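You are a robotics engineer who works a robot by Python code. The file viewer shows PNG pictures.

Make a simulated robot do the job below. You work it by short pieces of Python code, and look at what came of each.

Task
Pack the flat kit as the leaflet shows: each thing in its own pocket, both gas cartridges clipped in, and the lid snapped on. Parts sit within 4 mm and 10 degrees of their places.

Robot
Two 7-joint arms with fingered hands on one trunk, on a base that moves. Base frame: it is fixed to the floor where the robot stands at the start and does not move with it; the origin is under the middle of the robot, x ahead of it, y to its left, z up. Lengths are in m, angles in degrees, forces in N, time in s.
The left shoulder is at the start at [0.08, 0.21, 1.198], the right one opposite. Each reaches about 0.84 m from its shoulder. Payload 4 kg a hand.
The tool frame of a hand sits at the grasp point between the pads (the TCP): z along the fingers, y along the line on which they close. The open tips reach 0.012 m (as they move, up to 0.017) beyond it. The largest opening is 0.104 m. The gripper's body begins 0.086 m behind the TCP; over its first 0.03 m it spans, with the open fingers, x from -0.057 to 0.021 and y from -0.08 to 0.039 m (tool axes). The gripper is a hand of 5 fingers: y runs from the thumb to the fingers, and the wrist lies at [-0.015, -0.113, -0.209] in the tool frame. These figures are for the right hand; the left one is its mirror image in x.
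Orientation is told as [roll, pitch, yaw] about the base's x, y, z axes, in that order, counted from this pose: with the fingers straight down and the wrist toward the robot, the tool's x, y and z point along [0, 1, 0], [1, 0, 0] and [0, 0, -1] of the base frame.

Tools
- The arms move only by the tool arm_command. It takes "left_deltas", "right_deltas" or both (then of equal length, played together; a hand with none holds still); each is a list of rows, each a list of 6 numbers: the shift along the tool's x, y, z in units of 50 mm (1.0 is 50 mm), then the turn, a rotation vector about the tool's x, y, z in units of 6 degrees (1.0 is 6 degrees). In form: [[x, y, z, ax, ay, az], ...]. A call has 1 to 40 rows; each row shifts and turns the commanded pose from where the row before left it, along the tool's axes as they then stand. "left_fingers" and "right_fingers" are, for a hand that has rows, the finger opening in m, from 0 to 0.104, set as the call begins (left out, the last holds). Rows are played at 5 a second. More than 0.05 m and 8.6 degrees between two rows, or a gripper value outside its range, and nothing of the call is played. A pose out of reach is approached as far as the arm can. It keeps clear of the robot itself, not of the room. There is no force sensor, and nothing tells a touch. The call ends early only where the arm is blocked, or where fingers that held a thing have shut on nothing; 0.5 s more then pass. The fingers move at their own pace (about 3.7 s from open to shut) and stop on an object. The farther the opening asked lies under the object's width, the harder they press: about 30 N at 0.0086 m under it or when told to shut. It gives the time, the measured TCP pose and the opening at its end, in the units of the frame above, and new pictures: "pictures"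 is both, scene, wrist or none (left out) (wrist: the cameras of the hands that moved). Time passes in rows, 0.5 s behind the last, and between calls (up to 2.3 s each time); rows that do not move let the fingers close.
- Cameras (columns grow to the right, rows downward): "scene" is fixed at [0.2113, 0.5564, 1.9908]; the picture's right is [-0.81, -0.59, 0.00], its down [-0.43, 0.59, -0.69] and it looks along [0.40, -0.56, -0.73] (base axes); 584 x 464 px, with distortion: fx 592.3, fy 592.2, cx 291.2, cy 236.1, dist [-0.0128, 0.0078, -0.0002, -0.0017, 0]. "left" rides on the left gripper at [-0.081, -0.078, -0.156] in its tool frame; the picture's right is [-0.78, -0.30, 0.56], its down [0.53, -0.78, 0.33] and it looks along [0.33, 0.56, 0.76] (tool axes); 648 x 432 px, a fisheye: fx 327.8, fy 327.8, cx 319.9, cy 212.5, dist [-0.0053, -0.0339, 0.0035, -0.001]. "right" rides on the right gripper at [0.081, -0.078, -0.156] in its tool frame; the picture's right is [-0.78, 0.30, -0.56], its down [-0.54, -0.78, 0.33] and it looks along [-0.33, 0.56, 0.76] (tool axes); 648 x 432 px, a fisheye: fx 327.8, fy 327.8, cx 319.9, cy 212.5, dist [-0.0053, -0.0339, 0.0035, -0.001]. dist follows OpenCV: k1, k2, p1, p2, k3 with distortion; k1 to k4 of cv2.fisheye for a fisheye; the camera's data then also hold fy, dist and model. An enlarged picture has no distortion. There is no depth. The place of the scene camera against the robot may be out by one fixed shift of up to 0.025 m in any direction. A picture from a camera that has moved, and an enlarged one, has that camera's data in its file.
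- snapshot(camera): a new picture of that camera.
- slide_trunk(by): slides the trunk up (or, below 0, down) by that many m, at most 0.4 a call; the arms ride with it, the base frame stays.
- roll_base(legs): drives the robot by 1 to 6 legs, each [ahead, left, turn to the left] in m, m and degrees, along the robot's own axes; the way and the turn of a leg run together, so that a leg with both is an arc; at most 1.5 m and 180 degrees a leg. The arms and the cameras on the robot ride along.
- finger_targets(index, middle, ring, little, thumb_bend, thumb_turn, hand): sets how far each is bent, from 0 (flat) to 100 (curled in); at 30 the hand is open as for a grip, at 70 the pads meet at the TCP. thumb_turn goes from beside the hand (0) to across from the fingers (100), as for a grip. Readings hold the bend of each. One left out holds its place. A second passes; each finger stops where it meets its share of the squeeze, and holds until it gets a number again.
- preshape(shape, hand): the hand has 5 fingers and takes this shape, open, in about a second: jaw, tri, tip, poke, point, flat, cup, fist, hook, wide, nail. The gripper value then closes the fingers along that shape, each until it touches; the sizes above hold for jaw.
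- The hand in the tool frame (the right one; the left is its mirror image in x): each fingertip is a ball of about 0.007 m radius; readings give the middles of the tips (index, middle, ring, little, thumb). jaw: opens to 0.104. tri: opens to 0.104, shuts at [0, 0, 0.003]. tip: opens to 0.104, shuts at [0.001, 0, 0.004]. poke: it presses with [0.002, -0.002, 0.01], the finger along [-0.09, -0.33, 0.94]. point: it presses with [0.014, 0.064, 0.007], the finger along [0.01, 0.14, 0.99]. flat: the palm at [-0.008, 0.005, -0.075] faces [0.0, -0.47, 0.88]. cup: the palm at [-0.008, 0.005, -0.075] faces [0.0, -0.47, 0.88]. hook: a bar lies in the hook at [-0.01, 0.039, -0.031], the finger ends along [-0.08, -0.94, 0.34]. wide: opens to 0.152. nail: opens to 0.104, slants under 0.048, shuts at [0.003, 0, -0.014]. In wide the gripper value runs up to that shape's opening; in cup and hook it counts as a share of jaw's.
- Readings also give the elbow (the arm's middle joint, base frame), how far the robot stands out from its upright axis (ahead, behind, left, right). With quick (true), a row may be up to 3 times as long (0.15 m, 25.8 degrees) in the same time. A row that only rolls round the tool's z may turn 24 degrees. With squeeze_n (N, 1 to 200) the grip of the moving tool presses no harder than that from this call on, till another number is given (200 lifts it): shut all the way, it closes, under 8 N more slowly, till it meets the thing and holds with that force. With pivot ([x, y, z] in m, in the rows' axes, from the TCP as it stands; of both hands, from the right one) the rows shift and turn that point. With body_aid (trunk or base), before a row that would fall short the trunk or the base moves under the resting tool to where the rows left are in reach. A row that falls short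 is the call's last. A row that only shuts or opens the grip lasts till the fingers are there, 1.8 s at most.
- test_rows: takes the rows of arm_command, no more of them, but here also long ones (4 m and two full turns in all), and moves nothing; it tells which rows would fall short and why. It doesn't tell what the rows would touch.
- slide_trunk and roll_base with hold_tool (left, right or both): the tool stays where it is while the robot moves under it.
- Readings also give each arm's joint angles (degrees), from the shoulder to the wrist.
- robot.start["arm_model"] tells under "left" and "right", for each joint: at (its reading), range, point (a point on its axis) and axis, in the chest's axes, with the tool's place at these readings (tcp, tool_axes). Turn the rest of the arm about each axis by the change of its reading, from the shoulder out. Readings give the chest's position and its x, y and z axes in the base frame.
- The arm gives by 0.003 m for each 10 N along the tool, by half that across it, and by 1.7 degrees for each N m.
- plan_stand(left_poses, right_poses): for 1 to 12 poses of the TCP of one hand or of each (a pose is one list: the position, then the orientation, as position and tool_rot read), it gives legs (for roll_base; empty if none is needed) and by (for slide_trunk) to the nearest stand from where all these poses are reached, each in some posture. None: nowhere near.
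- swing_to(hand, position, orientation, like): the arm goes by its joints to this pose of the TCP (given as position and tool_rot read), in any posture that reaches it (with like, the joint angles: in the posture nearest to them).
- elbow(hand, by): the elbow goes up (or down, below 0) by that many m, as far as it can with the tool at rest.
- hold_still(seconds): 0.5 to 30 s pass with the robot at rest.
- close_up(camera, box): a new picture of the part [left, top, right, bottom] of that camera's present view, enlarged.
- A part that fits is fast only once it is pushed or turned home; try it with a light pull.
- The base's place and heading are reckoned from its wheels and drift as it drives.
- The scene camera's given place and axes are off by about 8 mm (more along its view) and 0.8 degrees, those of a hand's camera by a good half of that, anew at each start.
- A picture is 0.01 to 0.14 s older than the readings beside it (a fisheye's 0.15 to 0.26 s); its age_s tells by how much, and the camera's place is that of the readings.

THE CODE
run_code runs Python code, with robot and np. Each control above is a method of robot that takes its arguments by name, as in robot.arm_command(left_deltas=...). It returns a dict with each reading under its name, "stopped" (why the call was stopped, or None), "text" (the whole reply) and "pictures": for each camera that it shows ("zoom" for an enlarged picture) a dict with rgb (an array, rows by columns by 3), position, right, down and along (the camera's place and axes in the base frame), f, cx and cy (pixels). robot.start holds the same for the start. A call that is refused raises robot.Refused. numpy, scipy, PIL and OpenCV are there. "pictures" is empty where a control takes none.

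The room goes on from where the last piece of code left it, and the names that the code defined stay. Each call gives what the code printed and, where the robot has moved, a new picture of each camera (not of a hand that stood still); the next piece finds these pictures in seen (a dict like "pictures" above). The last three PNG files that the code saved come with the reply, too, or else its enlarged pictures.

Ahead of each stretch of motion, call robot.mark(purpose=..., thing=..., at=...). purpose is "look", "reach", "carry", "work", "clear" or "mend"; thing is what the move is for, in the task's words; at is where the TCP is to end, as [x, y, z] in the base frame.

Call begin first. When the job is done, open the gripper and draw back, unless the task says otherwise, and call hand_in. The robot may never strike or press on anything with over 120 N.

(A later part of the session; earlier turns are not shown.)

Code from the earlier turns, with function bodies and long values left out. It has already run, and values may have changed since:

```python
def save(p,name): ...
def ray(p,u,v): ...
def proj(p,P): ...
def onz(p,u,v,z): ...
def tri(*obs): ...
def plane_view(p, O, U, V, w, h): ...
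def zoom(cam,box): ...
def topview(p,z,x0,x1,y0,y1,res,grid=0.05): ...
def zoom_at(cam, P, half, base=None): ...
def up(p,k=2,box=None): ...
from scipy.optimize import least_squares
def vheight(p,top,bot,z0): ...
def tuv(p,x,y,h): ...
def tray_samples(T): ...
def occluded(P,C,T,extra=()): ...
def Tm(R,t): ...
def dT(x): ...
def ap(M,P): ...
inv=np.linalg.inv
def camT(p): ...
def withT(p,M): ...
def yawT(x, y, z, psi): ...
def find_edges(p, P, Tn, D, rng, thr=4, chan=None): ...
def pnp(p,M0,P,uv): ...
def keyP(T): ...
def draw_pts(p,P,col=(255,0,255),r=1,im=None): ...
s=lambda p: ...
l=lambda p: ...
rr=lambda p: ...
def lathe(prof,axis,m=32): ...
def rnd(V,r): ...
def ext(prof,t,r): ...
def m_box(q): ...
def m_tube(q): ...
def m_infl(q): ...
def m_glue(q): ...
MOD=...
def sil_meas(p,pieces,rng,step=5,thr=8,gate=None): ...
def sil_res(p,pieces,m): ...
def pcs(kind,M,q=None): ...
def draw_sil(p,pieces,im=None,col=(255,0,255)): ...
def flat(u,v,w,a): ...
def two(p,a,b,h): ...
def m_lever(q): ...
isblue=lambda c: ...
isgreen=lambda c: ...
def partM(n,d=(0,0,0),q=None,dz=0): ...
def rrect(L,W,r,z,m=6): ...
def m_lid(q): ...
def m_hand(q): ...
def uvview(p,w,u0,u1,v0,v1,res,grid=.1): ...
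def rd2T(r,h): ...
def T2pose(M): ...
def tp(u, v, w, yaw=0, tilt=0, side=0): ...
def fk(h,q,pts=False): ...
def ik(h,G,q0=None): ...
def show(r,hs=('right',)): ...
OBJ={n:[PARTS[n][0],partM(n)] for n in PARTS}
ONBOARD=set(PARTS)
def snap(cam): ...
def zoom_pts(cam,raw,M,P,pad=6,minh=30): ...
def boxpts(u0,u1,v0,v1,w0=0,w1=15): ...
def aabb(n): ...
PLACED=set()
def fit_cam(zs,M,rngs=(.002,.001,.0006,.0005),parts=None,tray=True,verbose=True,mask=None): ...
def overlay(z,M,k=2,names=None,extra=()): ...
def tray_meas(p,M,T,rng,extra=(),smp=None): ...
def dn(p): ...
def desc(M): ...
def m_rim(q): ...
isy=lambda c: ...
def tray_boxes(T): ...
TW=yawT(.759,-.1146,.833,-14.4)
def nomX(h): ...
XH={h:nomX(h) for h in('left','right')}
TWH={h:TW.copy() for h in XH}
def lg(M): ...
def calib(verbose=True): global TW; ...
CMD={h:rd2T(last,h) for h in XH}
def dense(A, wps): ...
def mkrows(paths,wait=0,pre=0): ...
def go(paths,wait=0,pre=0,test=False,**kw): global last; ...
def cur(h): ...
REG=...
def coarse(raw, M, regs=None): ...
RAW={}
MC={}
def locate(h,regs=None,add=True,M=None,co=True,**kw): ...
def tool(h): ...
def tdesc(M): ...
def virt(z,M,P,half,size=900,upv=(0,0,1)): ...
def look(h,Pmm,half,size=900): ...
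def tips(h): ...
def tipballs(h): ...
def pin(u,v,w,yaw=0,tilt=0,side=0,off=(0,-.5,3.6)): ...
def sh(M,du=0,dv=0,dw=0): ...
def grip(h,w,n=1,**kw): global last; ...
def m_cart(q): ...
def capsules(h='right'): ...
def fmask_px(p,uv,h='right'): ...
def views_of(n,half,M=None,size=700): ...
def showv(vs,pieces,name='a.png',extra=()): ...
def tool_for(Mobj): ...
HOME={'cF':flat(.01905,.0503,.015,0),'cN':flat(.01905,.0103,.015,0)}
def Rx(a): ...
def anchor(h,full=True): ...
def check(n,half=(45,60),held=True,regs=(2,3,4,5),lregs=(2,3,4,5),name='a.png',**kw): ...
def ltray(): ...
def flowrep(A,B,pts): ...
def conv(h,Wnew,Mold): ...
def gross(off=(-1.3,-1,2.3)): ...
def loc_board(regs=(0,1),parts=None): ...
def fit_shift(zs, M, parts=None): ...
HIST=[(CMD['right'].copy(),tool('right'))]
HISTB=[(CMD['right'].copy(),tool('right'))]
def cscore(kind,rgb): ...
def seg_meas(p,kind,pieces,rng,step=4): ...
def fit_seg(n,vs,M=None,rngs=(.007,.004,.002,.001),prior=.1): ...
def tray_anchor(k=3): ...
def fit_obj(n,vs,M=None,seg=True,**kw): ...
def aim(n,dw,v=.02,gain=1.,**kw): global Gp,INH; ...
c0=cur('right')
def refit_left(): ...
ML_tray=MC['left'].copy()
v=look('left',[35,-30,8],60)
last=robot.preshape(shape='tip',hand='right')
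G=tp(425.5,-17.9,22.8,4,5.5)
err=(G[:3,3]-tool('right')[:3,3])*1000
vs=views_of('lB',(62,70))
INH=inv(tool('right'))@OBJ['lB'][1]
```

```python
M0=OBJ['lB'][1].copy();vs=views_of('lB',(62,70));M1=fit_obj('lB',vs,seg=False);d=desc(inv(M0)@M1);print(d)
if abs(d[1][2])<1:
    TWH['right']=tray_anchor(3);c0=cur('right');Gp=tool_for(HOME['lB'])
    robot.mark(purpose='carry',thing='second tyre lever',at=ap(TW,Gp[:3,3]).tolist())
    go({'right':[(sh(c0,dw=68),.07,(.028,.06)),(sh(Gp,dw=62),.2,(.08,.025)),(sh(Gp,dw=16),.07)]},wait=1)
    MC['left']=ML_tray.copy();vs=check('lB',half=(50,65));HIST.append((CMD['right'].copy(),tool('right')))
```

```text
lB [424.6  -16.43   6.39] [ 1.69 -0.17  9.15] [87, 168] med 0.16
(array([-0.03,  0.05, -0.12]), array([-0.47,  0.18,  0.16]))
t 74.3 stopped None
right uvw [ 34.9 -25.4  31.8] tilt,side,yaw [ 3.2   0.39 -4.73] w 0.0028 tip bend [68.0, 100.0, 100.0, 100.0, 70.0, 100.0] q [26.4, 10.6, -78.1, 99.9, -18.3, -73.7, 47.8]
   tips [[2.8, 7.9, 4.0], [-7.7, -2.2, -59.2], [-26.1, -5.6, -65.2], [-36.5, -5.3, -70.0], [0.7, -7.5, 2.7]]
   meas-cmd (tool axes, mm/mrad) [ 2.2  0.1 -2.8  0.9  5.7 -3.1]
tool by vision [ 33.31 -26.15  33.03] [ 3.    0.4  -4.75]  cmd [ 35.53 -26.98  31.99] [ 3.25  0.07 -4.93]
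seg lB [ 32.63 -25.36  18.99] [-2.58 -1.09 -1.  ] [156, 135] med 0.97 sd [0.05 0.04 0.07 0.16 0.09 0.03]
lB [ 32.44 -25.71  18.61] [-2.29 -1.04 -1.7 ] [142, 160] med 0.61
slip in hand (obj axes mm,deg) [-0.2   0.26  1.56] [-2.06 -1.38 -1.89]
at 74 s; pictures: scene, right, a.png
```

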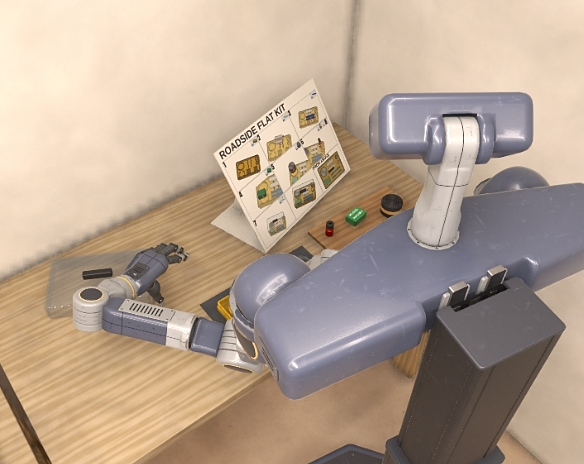

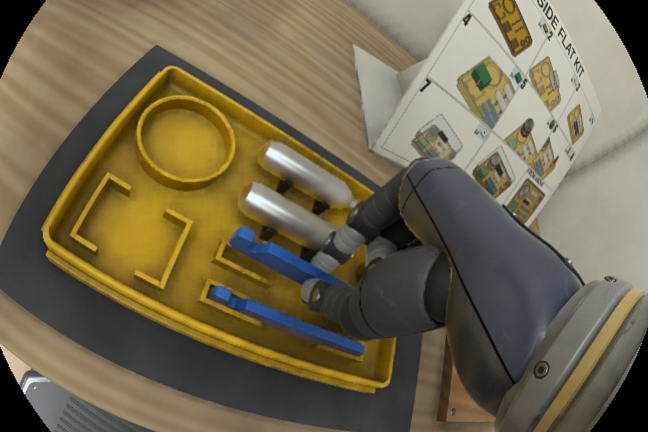

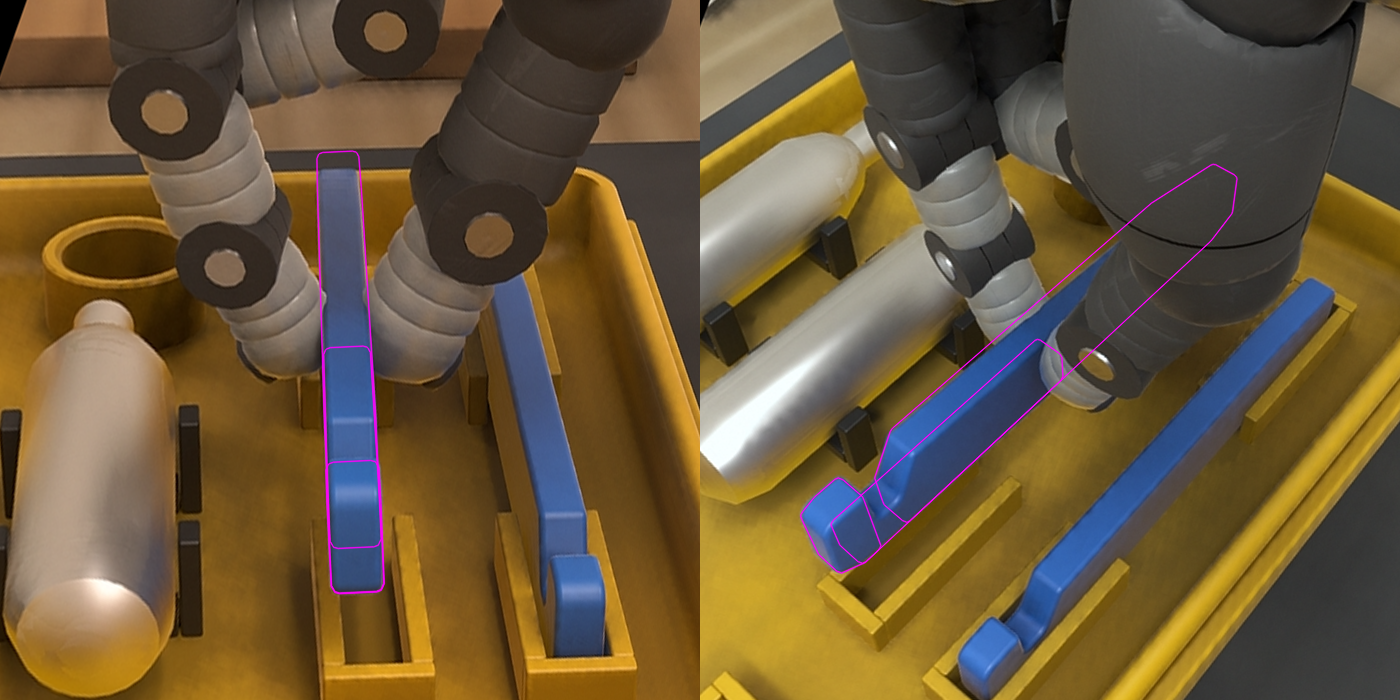

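```python
M=OBJ['lB'][1]@dT([0,0,-.0014,0,np.radians(1.55),0])
OBJ['lB'][1]=fit_obj('lB',vs,M,seg=False);showv(vs,pcs(*OBJ['lB']),'b.png')
aim('lB',11,gain=.9)
vs=check('lB',half=(50,65),seg=False);HIST.append((CMD['right'].copy(),tool('right')));print('by hand',*desc(tool('right')@INH))
```

```text
lB [ 32.02 -25.62  17.23] [-1.86  0.7  -1.68] [153, 183] med 0.47
t 75.9 stopped None
right uvw [ 37.5 -28.2  25.8] tilt,side,yaw [ 4.8  -0.51 -3.3 ] w 0.0028 tip bend [68.0, 100.0, 100.0, 100.0, 70.0, 100.0] q [35.0, 5.5, -83.4, 99.9, -22.4, -69.0, 43.2]
   tips [[2.8, 7.9, 4.0], [-7.7, -2.2, -59.2], [-26.1, -5.6, -65.2], [-36.5, -5.3, -70.0], [0.7, -7.5, 2.7]]
   meas-cmd (tool axes, mm/mrad) [ 2.  -1.1 -3.2  5.8  0.3  0.7]
tool by vision [ 37.01 -28.6   27.3 ] [ 4.66 -0.22 -3.18]  cmd [ 35.79 -27.59  26.79] [ 4.89 -0.2  -3.08]
lB [ 35.97 -27.4   11.27] [ 0.72 -0.16 -0.22] [176, 185] med 0.27
slip in hand (obj axes mm,deg) [ 0.07  0.25 -0.23] [ 0.95 -0.15 -0.12]
by hand [ 35.9  -27.65  11.5 ] [-0.23 -0.01 -0.1 ]
at 76 s; pictures: scene, right, b.png, a.png
```

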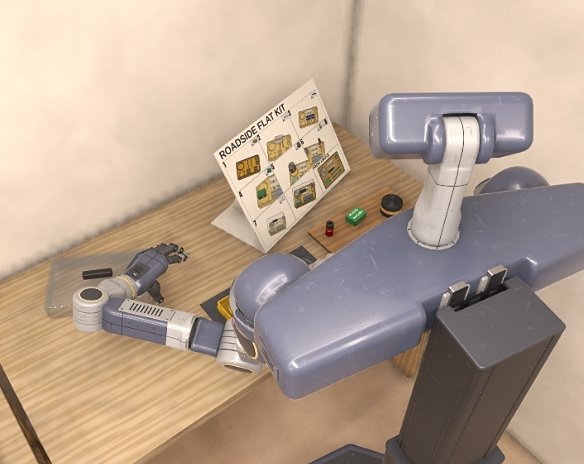

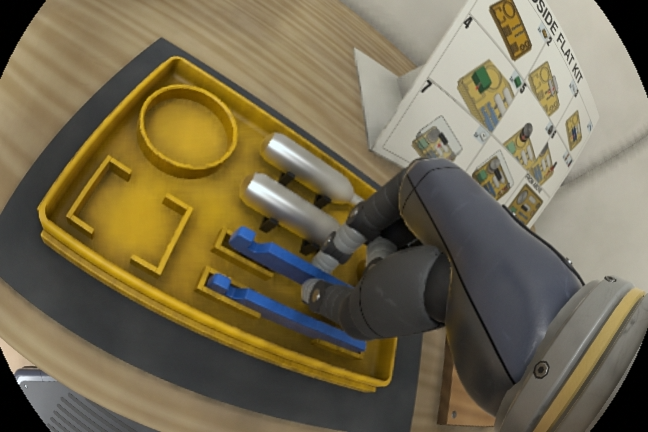

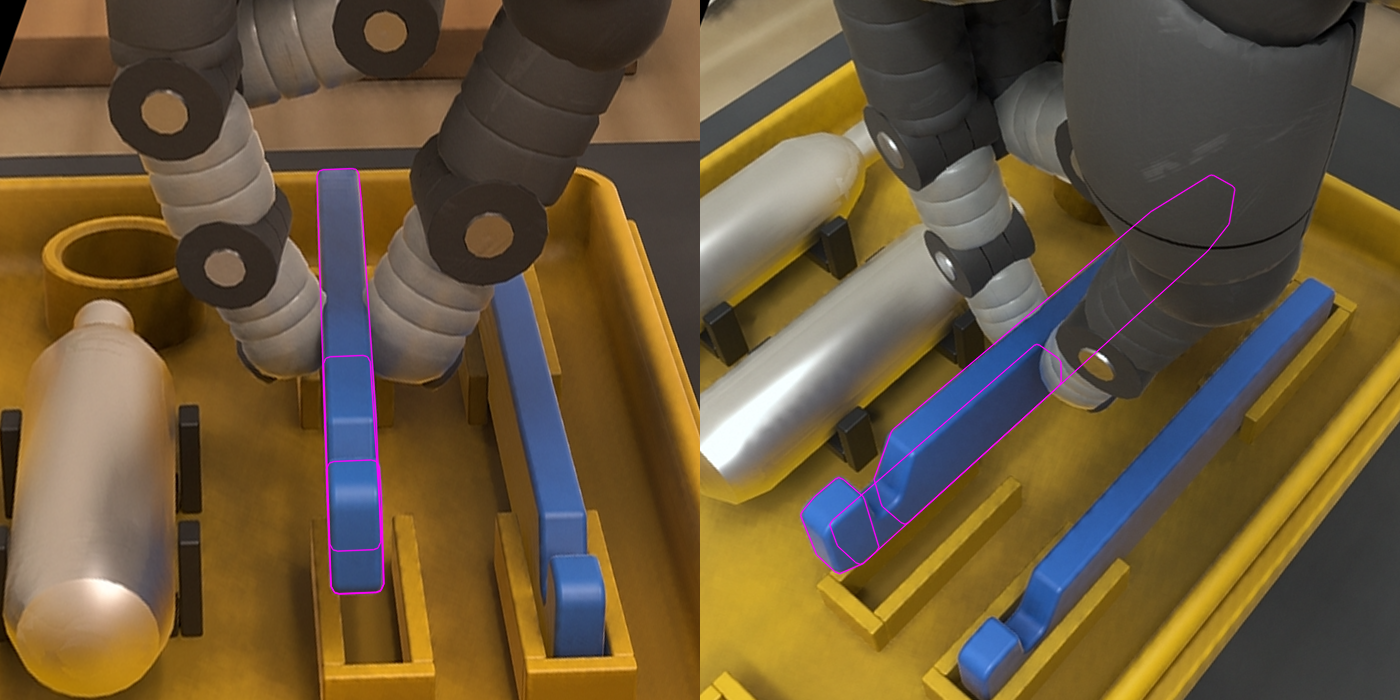

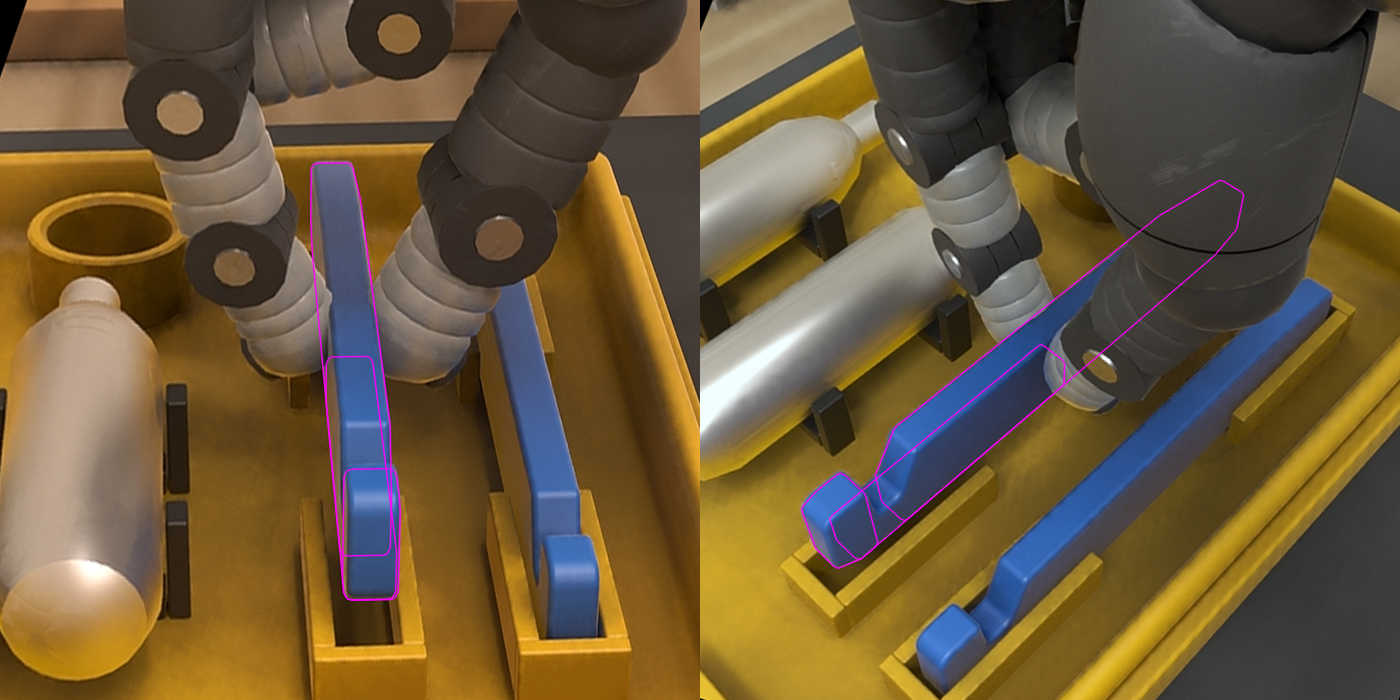

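```python
aim('lB',2.0,v=.012,gain=.75)
def peek(n,half=(50,65),name='a.png'):
    locate('right',(2,3,4,5),add=False,M=cur('right')@XH['right'],verbose=False,parts=[]);refit_left()
    M=tool('right')@INH;print('by hand',*desc(M));vs=views_of(n,half,M);showv(vs,pcs(OBJ[n][0],M),name);return vs
vs=peek('lB')
```

```text
t 77.1 stopped None
right uvw [ 38.2 -27.9  16.2] tilt,side,yaw [ 4.3  -0.12 -3.36] w 0.0029 tip bend [68.0, 100.0, 100.0, 100.0, 70.0, 100.0] q [36.3, 4.4, -83.4, 98.4, -22.4, -67.2, 42.6]
   tips [[2.8, 7.9, 4.0], [-7.7, -2.2, -59.2], [-26.1, -5.6, -65.2], [-36.5, -5.3, -70.0], [0.7, -7.5, 2.7]]
   meas-cmd (tool axes, mm/mrad) [ 0.7 -1.5 -2.8  1.9  4.7  6. ]
tool by vision [ 36.9  -27.35  18.45] [ 4.12 -0.17 -3.25]  cmd [ 36.28 -27.96  18.04] [ 3.93 -0.1  -2.96]
by hand [ 35.84 -26.3    2.41] [ 0.18 -0.08 -0.29]
at 77 s; pictures: scene, right, a.png
```

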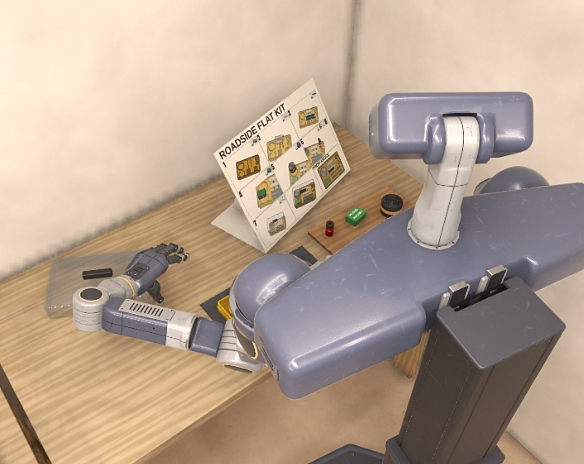

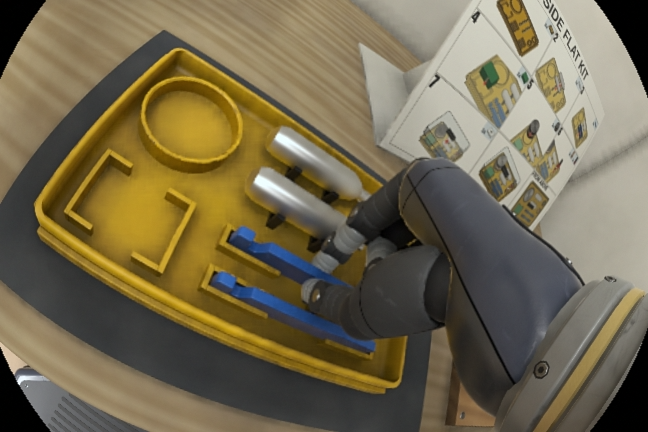

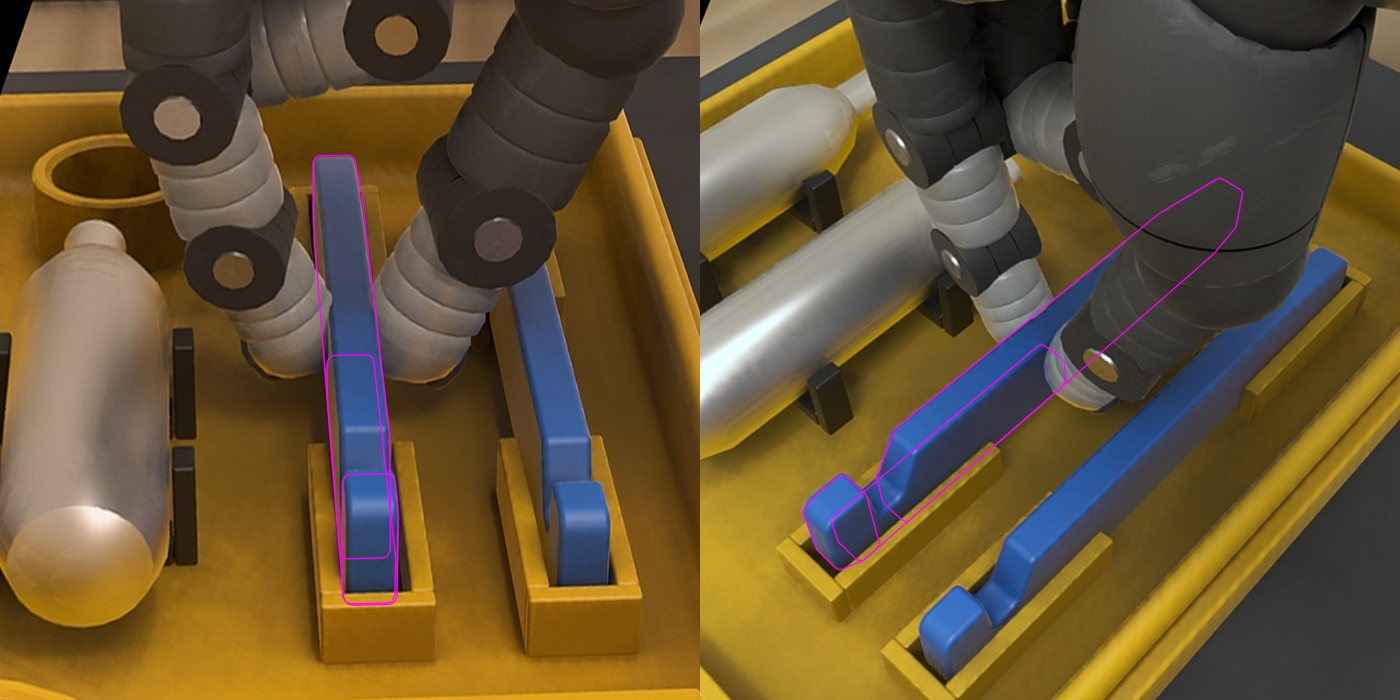

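```python
HIST.append((CMD['right'].copy(),tool('right')))
anchor('right');c0=cur('right')
robot.mark(purpose='clear',thing='second tyre lever',at=(CMD['right'][:3,3]+[0,0,.02]).tolist())
go({'right':[(sh(c0,0,.6,4),.01,.001),(sh(c0,0,.6,22),.05)]},right_fingers=0.013)
PLACED.add('lB');OBJ['lB'][1]=HOME['lB'].copy();ML_tray=MC['left'].copy()
TWH['right']=gross((0,-1.3,2.3));c0=cur('right')
G=tp(346.2,88.3,5.7+17.3+3.3,12.3,2)
robot.mark(purpose='reach',thing='patch box',at=ap(TW,G[:3,3]).tolist())
go({'right':[(sh(c0,dw=42),.15,(.035,.06)),(sh(G,dw=58),.2,(.04,.035)),(sh(G,dw=1),.055)]},right_fingers=0.05,wait=1)
refit_left();ML_tray=MC['left'].copy();v=look('left',[35,-20,8],70);save(draw_sil(v,pcs(*OBJ['lA'])+pcs(*OBJ['lB'])),'b.png')
loc_board();HISTB.append((CMD['right'].copy(),tool('right')))
vs=views_of('box',(55,55));showv(vs,pcs(*OBJ['box']),extra=tipballs('right'));print(tips('right')[[0,4]]*1000)
```

```text
t 78.6 stopped None
right uvw [ 37.4 -27.6  39.3] tilt,side,yaw [ 4.4  -0.12 -3.26] w 0.0103 tip bend [64.0, 95.0, 97.0, 97.0, 66.0, 100.0] q [30.8, 8.8, -81.1, 101.8, -19.5, -72.8, 44.6]
   tips [[1.3, 13.8, 3.8], [-7.3, -5.5, -49.8], [-25.0, -5.8, -58.3], [-36.3, -8.4, -63.6], [-0.3, -14.3, 2.9]]
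   meas-cmd (tool axes, mm/mrad) [ 1.4 -1.7 -4.   0.1  4.8  4.3]
t 82.1 stopped None
right uvw [344.2  89.2  27.2] tilt,side,yaw [ 2.29  0.33 11.86] w 0.0476 tip bend [50.0, 93.0, 95.0, 96.0, 51.0, 100.0] q [51.4, 39.6, -62.8, 70.1, 49.2, -54.0, -23.1]
   tips [[1.3, 31.3, 4.3], [-8.7, -4.9, -46.2], [-24.4, -6.8, -55.1], [-36.7, -8.0, -62.1], [-0.5, -33.3, 3.1]]
   meas-cmd (tool axes, mm/mrad) [ 2.   0.1 -2.2 -5.   5.5  7.9]
cam fit n 320 tray 0 med 0.19 pos [279.8102  -5.6738 178.1111] sd [0.15 0.31 0.18 1.52 0.71 0.48]
tool by vision [344.6   89.69  27.58] [ 2.11  0.25 11.91]  cmd [346.2  88.3  27.3] [ 2.   0.  12.3]
left aim [-0.4  0.4 -0.7] 0.35
[[336.8205 120.1798  24.4394]
 [351.9135  57.3417  23.2496]]
at 82 s; pictures: scene, right, b.png, a.png
```

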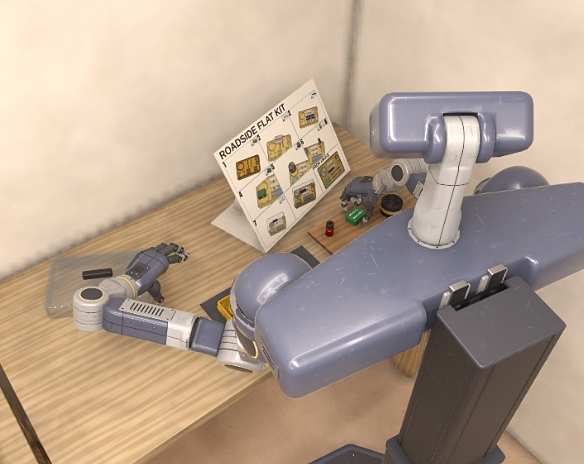

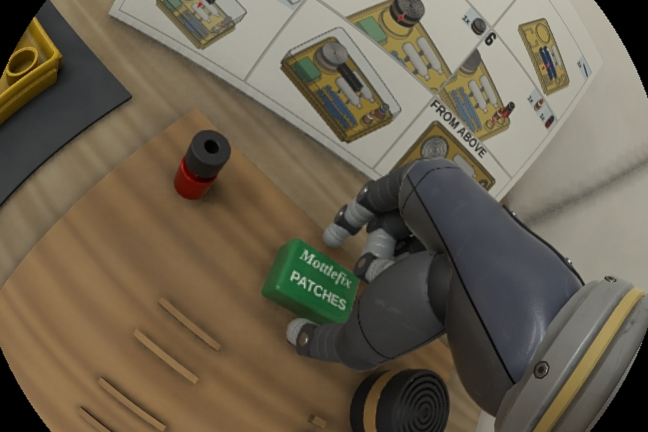

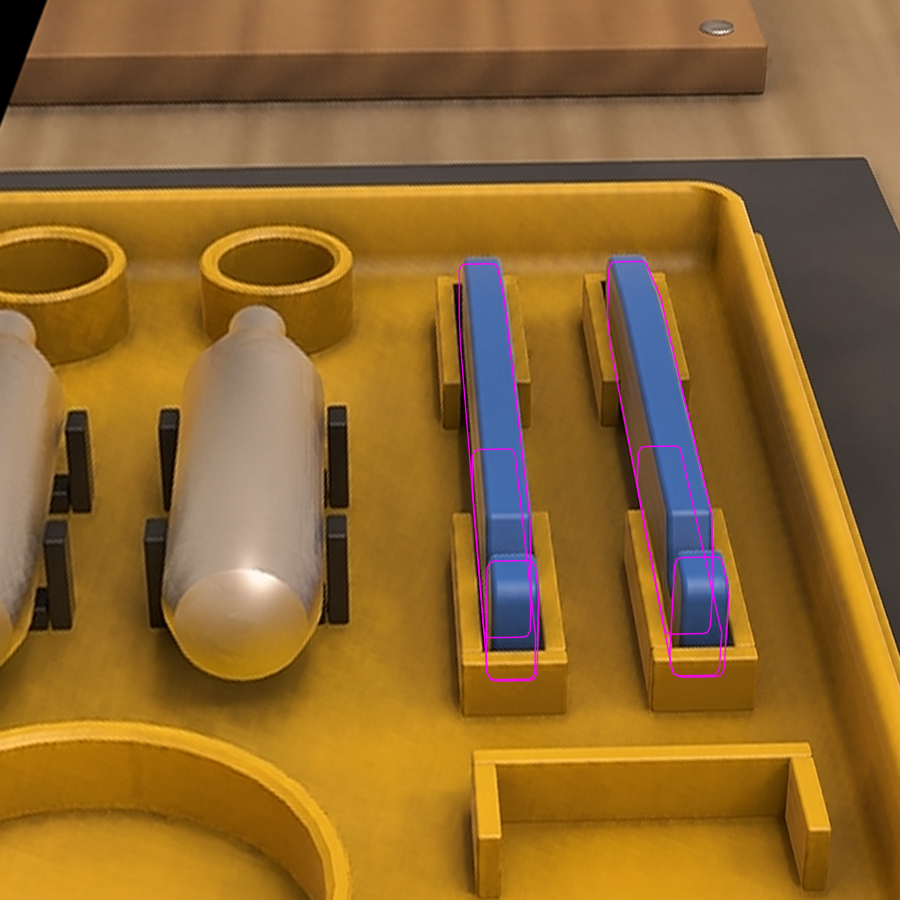

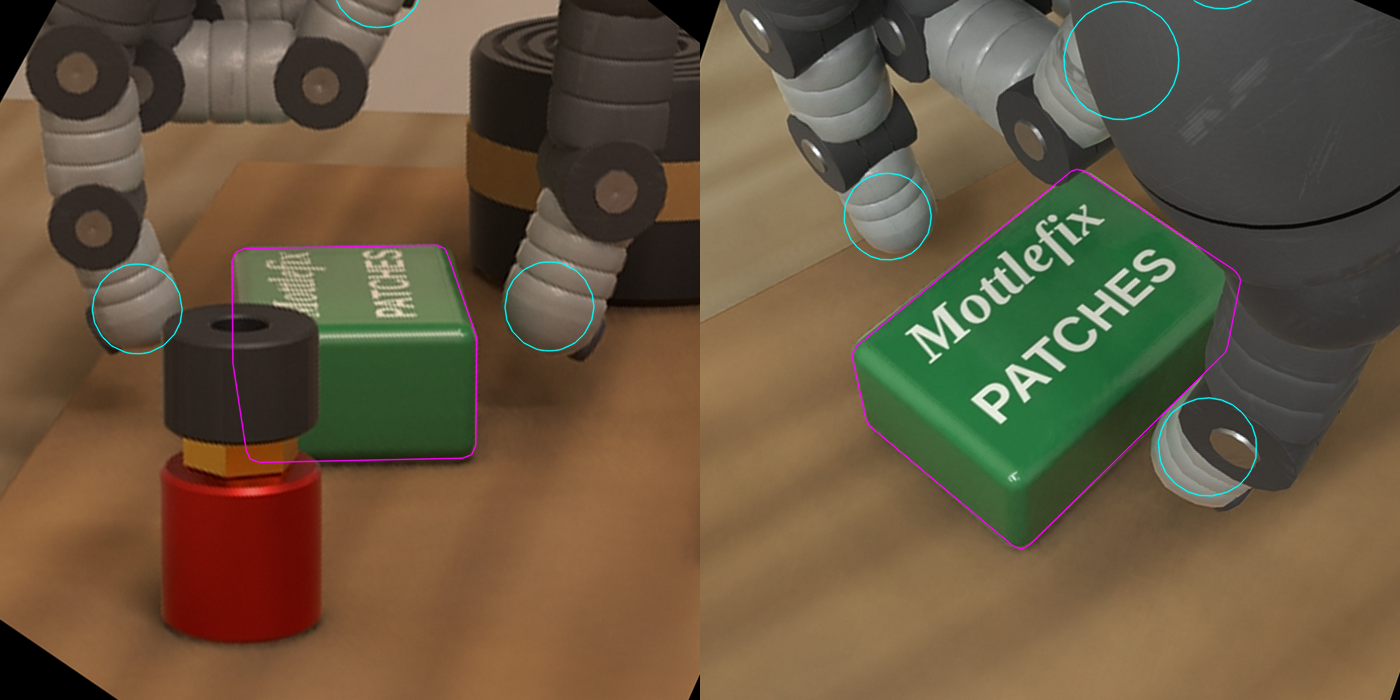

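```python
ONBOARD.discard('box')
go({'right':[(sh(cur('right'),1.3,-1,-1.9),.03)]},wait=5,right_fingers=0.0,squeeze_n=7)
loc_board()
vs=views_of('box',(55,55));OBJ['box'][1]=fit_obj('box',vs);showv(vs,pcs(*OBJ['box']),'b.png',extra=tipballs('right'))
INH=inv(tool('right'))@OBJ['box'][1];print('in hand',*desc(INH));Gp=tool_for(HOME['box']);print(tdesc(Gp))
if .028<last['right_width']<.038 and abs(tdesc(Gp)[1]).max()<7:
    TWH['right']=tray_anchor(6);c0=cur('right')
    robot.mark(purpose='carry',thing='patch box',at=ap(TW,Gp[:3,3]).tolist())
    go({'right':[(sh(c0,dw=68),.08,(.035,.05)),(sh(Gp,dw=62),.2,(.06,.025)),(sh(Gp,1,0,15),.07)]},wait=1)
    MC['left']=ML_tray.copy();vs=check('box',half=(55,55));HIST.append((CMD['right'].copy(),tool('right')))
```

```text
t 84.5 stopped None
right uvw [345.4  88.3  26.4] tilt,side,yaw [ 2.19  0.23 11.96] w 0.0298 tip bend [59.0, 100.0, 100.0, 100.0, 57.0, 100.0] q [51.5, 39.4, -62.8, 69.9, 49.2, -53.7, -23.5]
   tips [[1.0, 20.2, 4.2], [-7.8, -3.6, -58.7], [-24.9, -5.4, -65.0], [-37.3, -6.0, -69.6], [0.4, -26.0, 3.0]]
   meas-cmd (tool axes, mm/mrad) [ 2.1  0.3 -3.3 -3.3  3.8  6.1]
cam fit n 256 tray 0 med 0.18 pos [280.745   -6.5899 175.7316] sd [0.15 0.34 0.19 1.68 0.7  0.51]
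tool by vision [345.68  88.8   25.28] [ 2.12  0.2  11.89]  cmd [347.5  87.3  25.4] [ 2.   0.  12.3]
left aim [ 0.1 -0.1  0.2] 0.37
seg box [345.73  86.85   6.32] [ 0.05  0.78 12.54] [72, 145] med 0.74 sd [0.03 0.05 0.08 0.16 0.2  0.08]
box [345.81  86.8    6.21] [ 0.2   0.63 12.6 ] [92, 141] med 0.21
in hand [ 0.22 -2.69 18.99] [178.07  -0.46 179.31]
(array([-73.9 , -39.1 ,  19.07]), array([ 1.93, -0.43, -0.71]))
t 89.3 stopped None
right uvw [-73.5 -38.   34.5] tilt,side,yaw [ 1.9  -0.42 -0.87] w 0.0308 tip bend [59.0, 100.0, 100.0, 100.0, 56.0, 100.0] q [-8.5, 27.8, -70.2, 88.6, -10.0, -83.5, 68.5]
   tips [[0.0, 19.8, 3.8], [-7.8, -3.0, -59.2], [-25.4, -4.0, -66.6], [-36.7, -5.9, -70.7], [0.4, -26.0, 3.0]]
   meas-cmd (tool axes, mm/mrad) [ 2.8 -0.1 -4.3  0.7  0.1  2.8]
tool by vision [-74.33 -38.6   34.8 ] [ 1.96 -0.29 -0.67]  cmd [-72.9  -39.1   34.07] [ 1.93 -0.43 -0.71]
seg box [-73.61 -40.57  15.82] [0.04 0.35 0.03] [136, 169] med 0.73 sd [0.04 0.06 0.1  0.23 0.27 0.09]
box [-73.2  -40.1   15.22] [-0.17 -0.46  1.35] [141, 134] med 0.49
slip in hand (obj axes mm,deg) [ 1.28  0.54 -0.51] [-0.2  -0.6   1.31]
at 89 s; pictures: scene, right, b.png, a.png
```

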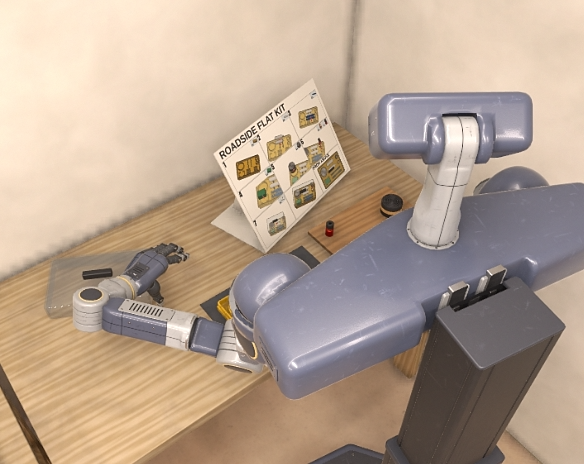

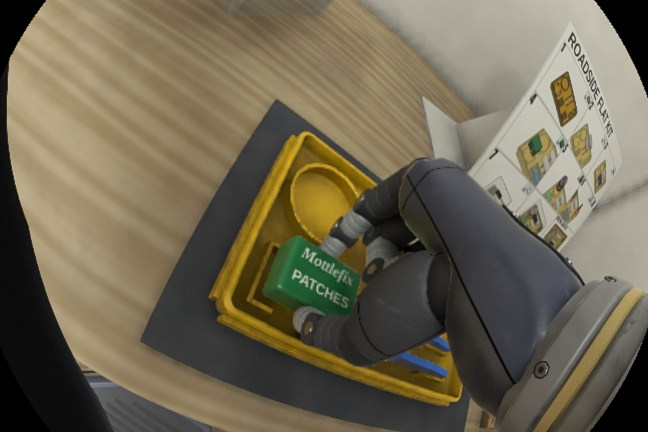

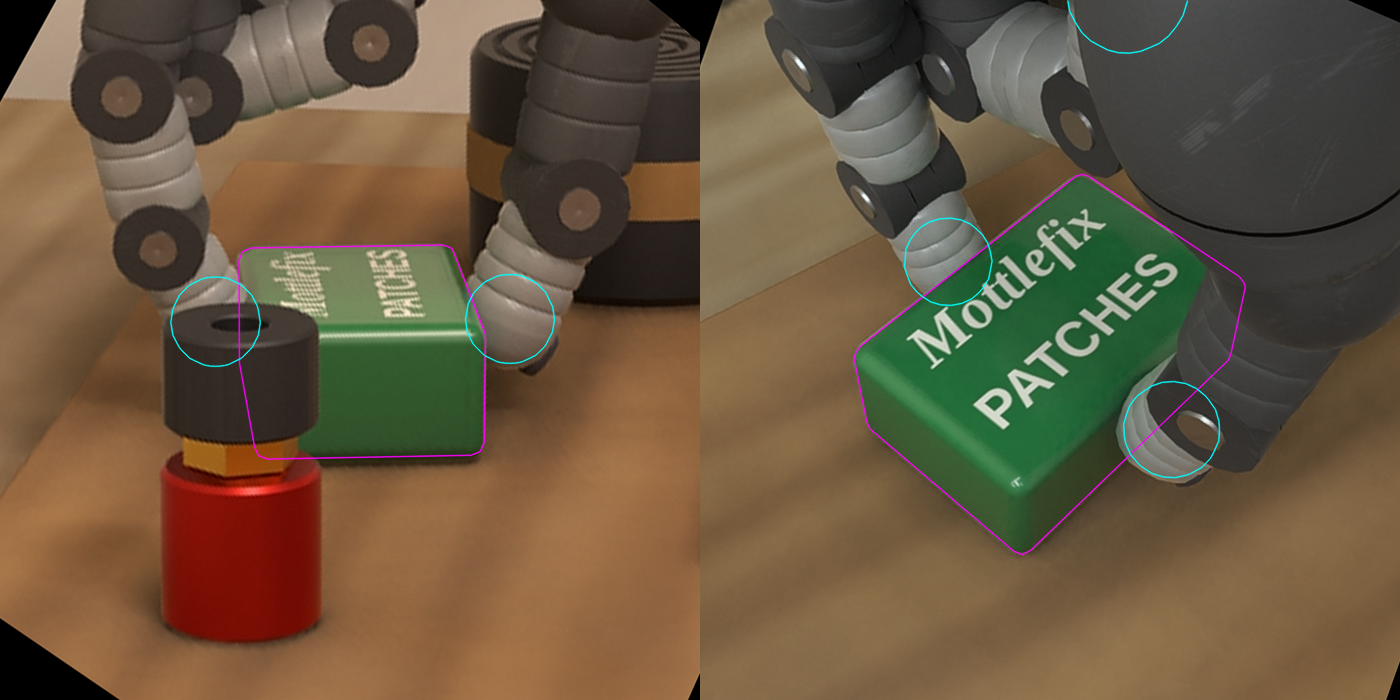

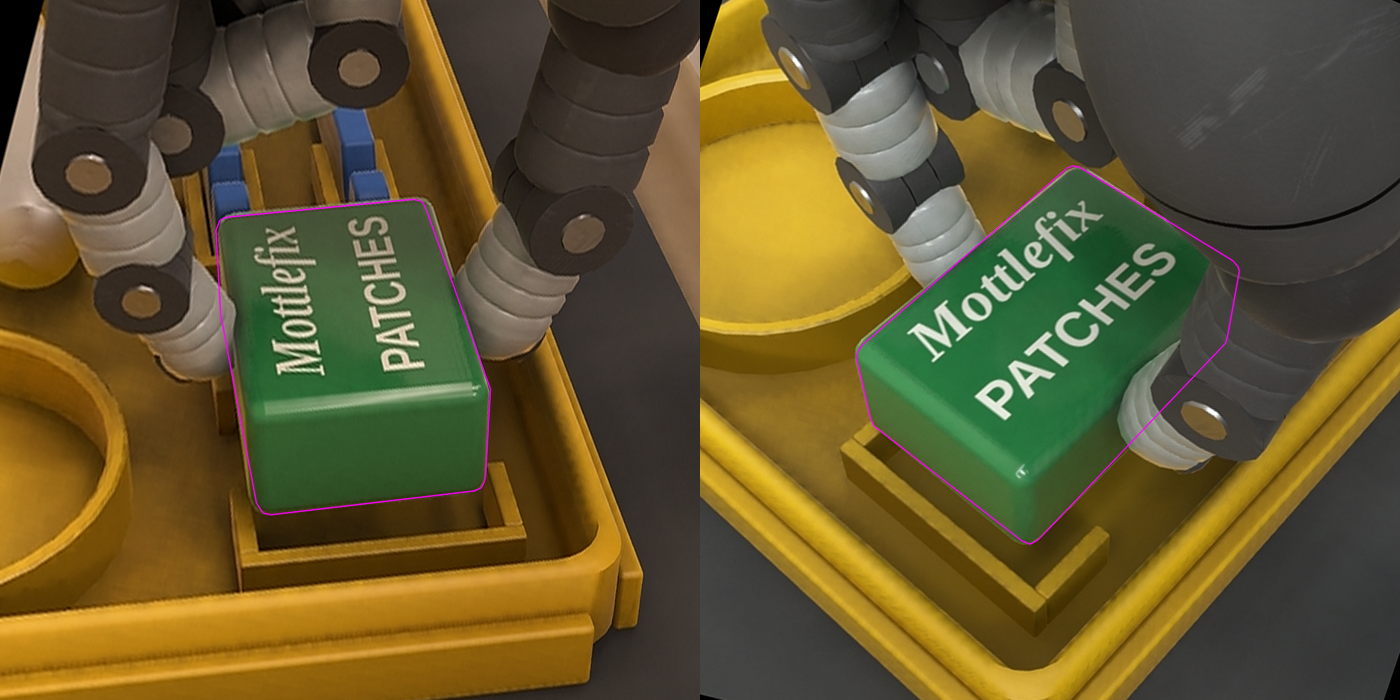

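```python
def fit_shape(n,vs,ks,rngs=(.001,.0006,.0004),M=None):
    kind=OBJ[n][0];M=OBJ[n][1] if M is None else M;q0=MOD[kind][1];sc=np.array([1000]*3+[57.3]*3)
    for rng in rngs:
        ms=[]
        for p in vs:
            m=sil_meas(p,pcs(kind,M),rng,4,thr=4);k=~fmask_px(p,m[1]);ms.append(tuple(a[k] for a in m))
        def f(x):
            q=dict(q0);q.update({k:q0[k]+d for k,d in zip(ks,x[6:])});pc=pcs(kind,M@dT(x[:6]/sc),q)
            return np.concatenate([sil_res(p,pc,m) for p,m in zip(vs,ms)]+[x[:6]*.1,x[6:]])
        r=least_squares(f,np.zeros(6+len(ks)),loss='soft_l1',f_scale=.4,max_nfev=40);M=M@dT(r.x[:6]/sc)
        for k,d in zip(ks,r.x[6:]):q0[k]+=d
    print(n,*desc(M),{k:round(float(q0[k]),2) for k in ks},[len(m[0]) for m in ms],np.median(abs(r.fun)).round(2));return M
sph2=np.array([[i,j,k] for i in range(-2,3) for j in range(-2,3) for k in range(-2,3) if max(abs(i),abs(j),abs(k))==2],float);sph2/=np.linalg.norm(sph2,axis=1)[:,None]
def m_box(q):
    r=q['r'];return [(np.array([[a*(q['L']-r),b*(q['W']-r),z] for a in(-1,1) for b in(-1,1) for z in(r,q['h']-r)])[:,None]+sph2[None]*r).reshape(-1,3)]
MOD['box']=(m_box,dict(L=26,W=18,h=21.6,r=2.5))
OBJ['box'][1]=fit_shape('box',vs,['L','W','h','r'],M=flat(-.0734,-.0403,.0153,.5));showv(vs,pcs(*OBJ['box']),'b.png')
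aim('box',10.8,gain=.8)
vs=check('box',half=(55,55),seg=False);HIST.append((CMD['right'].copy(),tool('right')));print('by hand',*desc(tool('right')@INH))
```

```text
box [-73.22 -40.27  14.77] [-0.27 -0.85 -0.11] {'L': 26.02, 'W': 17.98, 'h': 22.36, 'r': 3.09} [202, 173] 0.24
t 90.5 stopped None
right uvw [-72.3 -39.   29.9] tilt,side,yaw [ 2.    0.47 -0.64] w 0.0286 tip bend [59.0, 100.0, 100.0, 100.0, 58.0, 100.0] q [-7.3, 26.7, -70.6, 88.7, -10.6, -81.9, 68.5]
   tips [[0.0, 19.8, 3.8], [-7.8, -3.0, -59.2], [-25.4, -4.0, -66.6], [-36.7, -5.9, -70.7], [0.4, -26.0, 3.0]]
   meas-cmd (tool axes, mm/mrad) [ 1.3 -0.4 -3.6  3.5  1.   0.8]
tool by vision [-72.77 -39.65  31.5 ] [ 1.84  0.49 -0.71]  cmd [-74.72 -39.38  30.85] [ 2.22  0.56 -0.55]
box [-71.8  -41.05  10.56] [0.39 0.11 0.06] [161, 139] med 0.35
slip in hand (obj axes mm,deg) [ 0.14  0.32 -0.9 ] [0.77 0.17 0.21]
by hand [-71.94 -41.37  11.46] [-0.39 -0.06 -0.15]
at 91 s; pictures: scene, right, b.png, a.png
```

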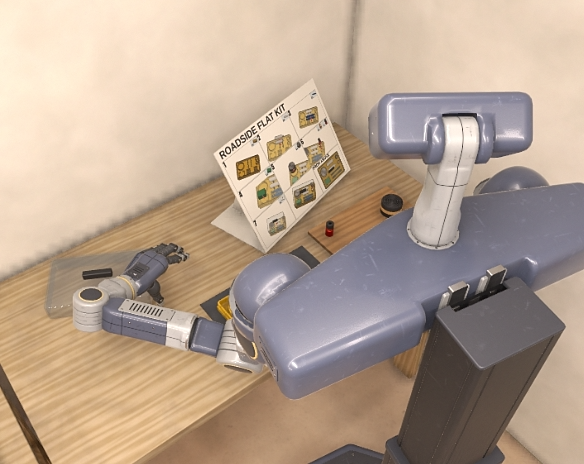

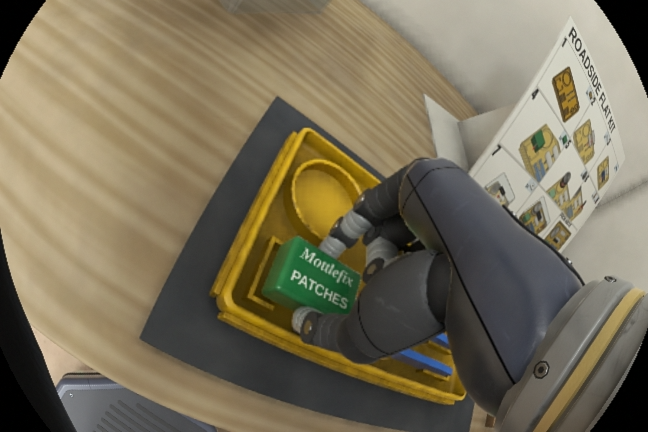

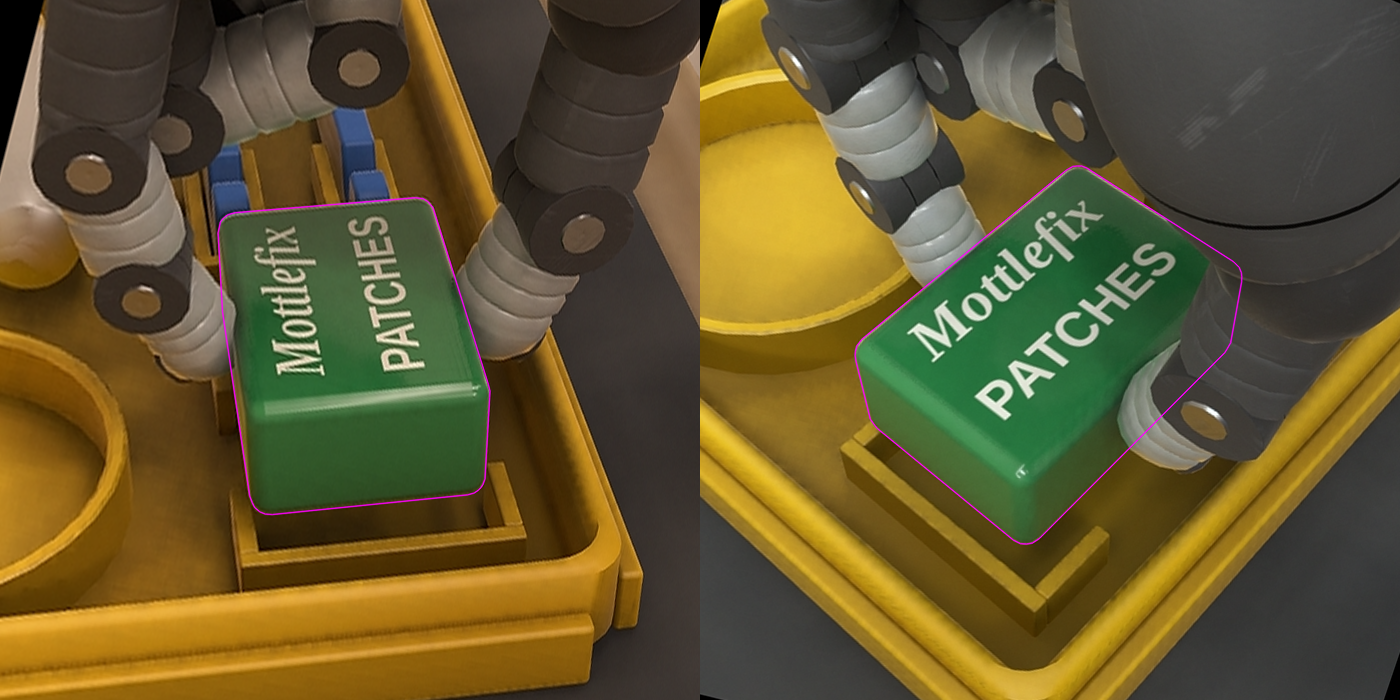

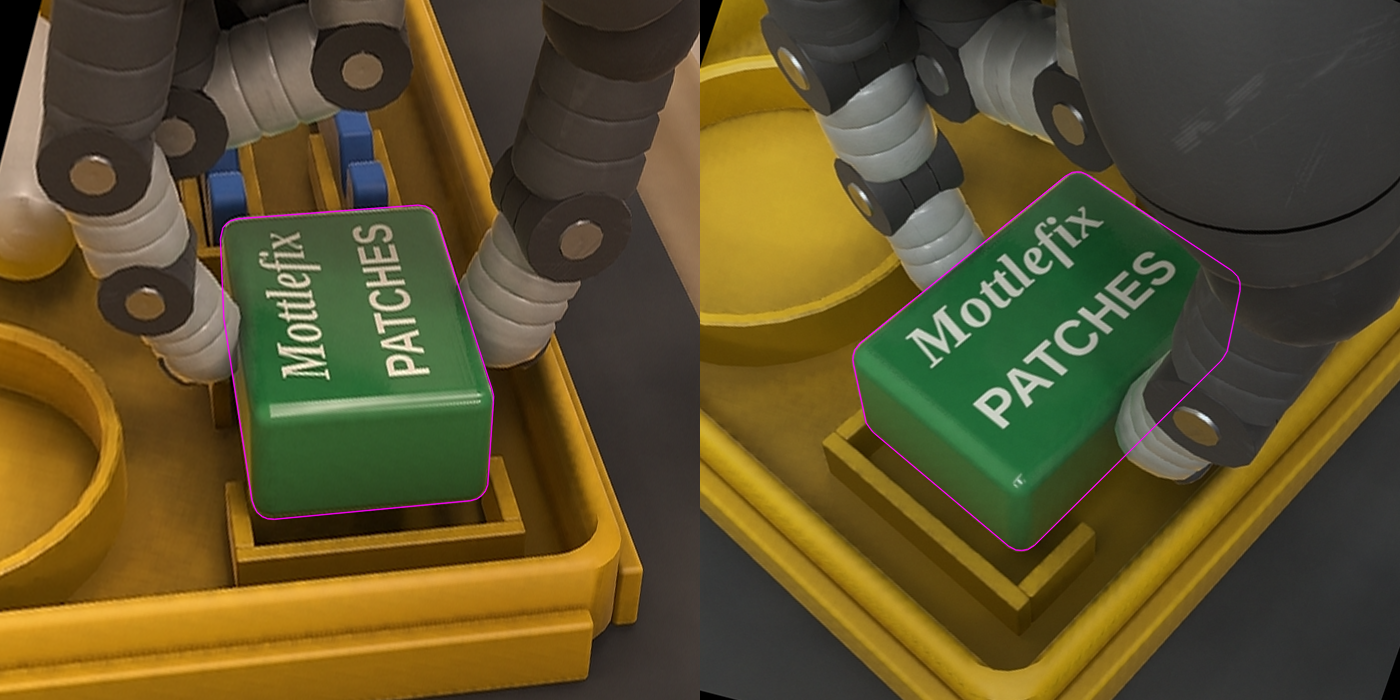

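```python
INH=inv(tool('right'))@OBJ['box'][1];anchor('right');c0=cur('right')
go({'right':[(sh(c0,-2.0,-.1,-.3),.012)]})
vs=check('box',half=(55,55),seg=False,name='b.png')
e=(HOME['box'][:2,3]-OBJ['box'][1][:2,3])*1000;print(e)
if abs(e).max()<1.2:
    aim('box',2.2,v=.012,gain=.6);vs=peek('box',(55,55))
```

```text
t 91.0 stopped None
right uvw [-72.9 -38.1  30.1] tilt,side,yaw [ 2.    0.47 -0.64] w 0.0281 tip bend [59.0, 100.0, 100.0, 100.0, 57.0, 100.0] q [-7.7, 26.9, -70.4, 88.5, -10.4, -82.0, 68.7]
   tips [[0.4, 21.6, 4.9], [-7.8, -3.0, -59.2], [-25.4, -4.0, -66.6], [-36.7, -5.9, -70.7], [1.0, -25.9, 3.4]]
   meas-cmd (tool axes, mm/mrad) [-0.1  0.8 -4.1  3.5  1.   0.8]
tool by vision [-73.25 -40.02  30.6 ] [ 1.98  0.57 -0.67]  cmd [-74.77 -39.75  31.2 ] [ 1.84  0.49 -0.71]
box [-72.54 -41.36   9.76] [ 0.03  0.21 -1.61] [165, 139] med 0.52
slip in hand (obj axes mm,deg) [-0.24 -0.    0.1 ] [-0.51  0.01 -1.71]
[-1.457   0.2139]
at 91 s; pictures: scene, b.png
```

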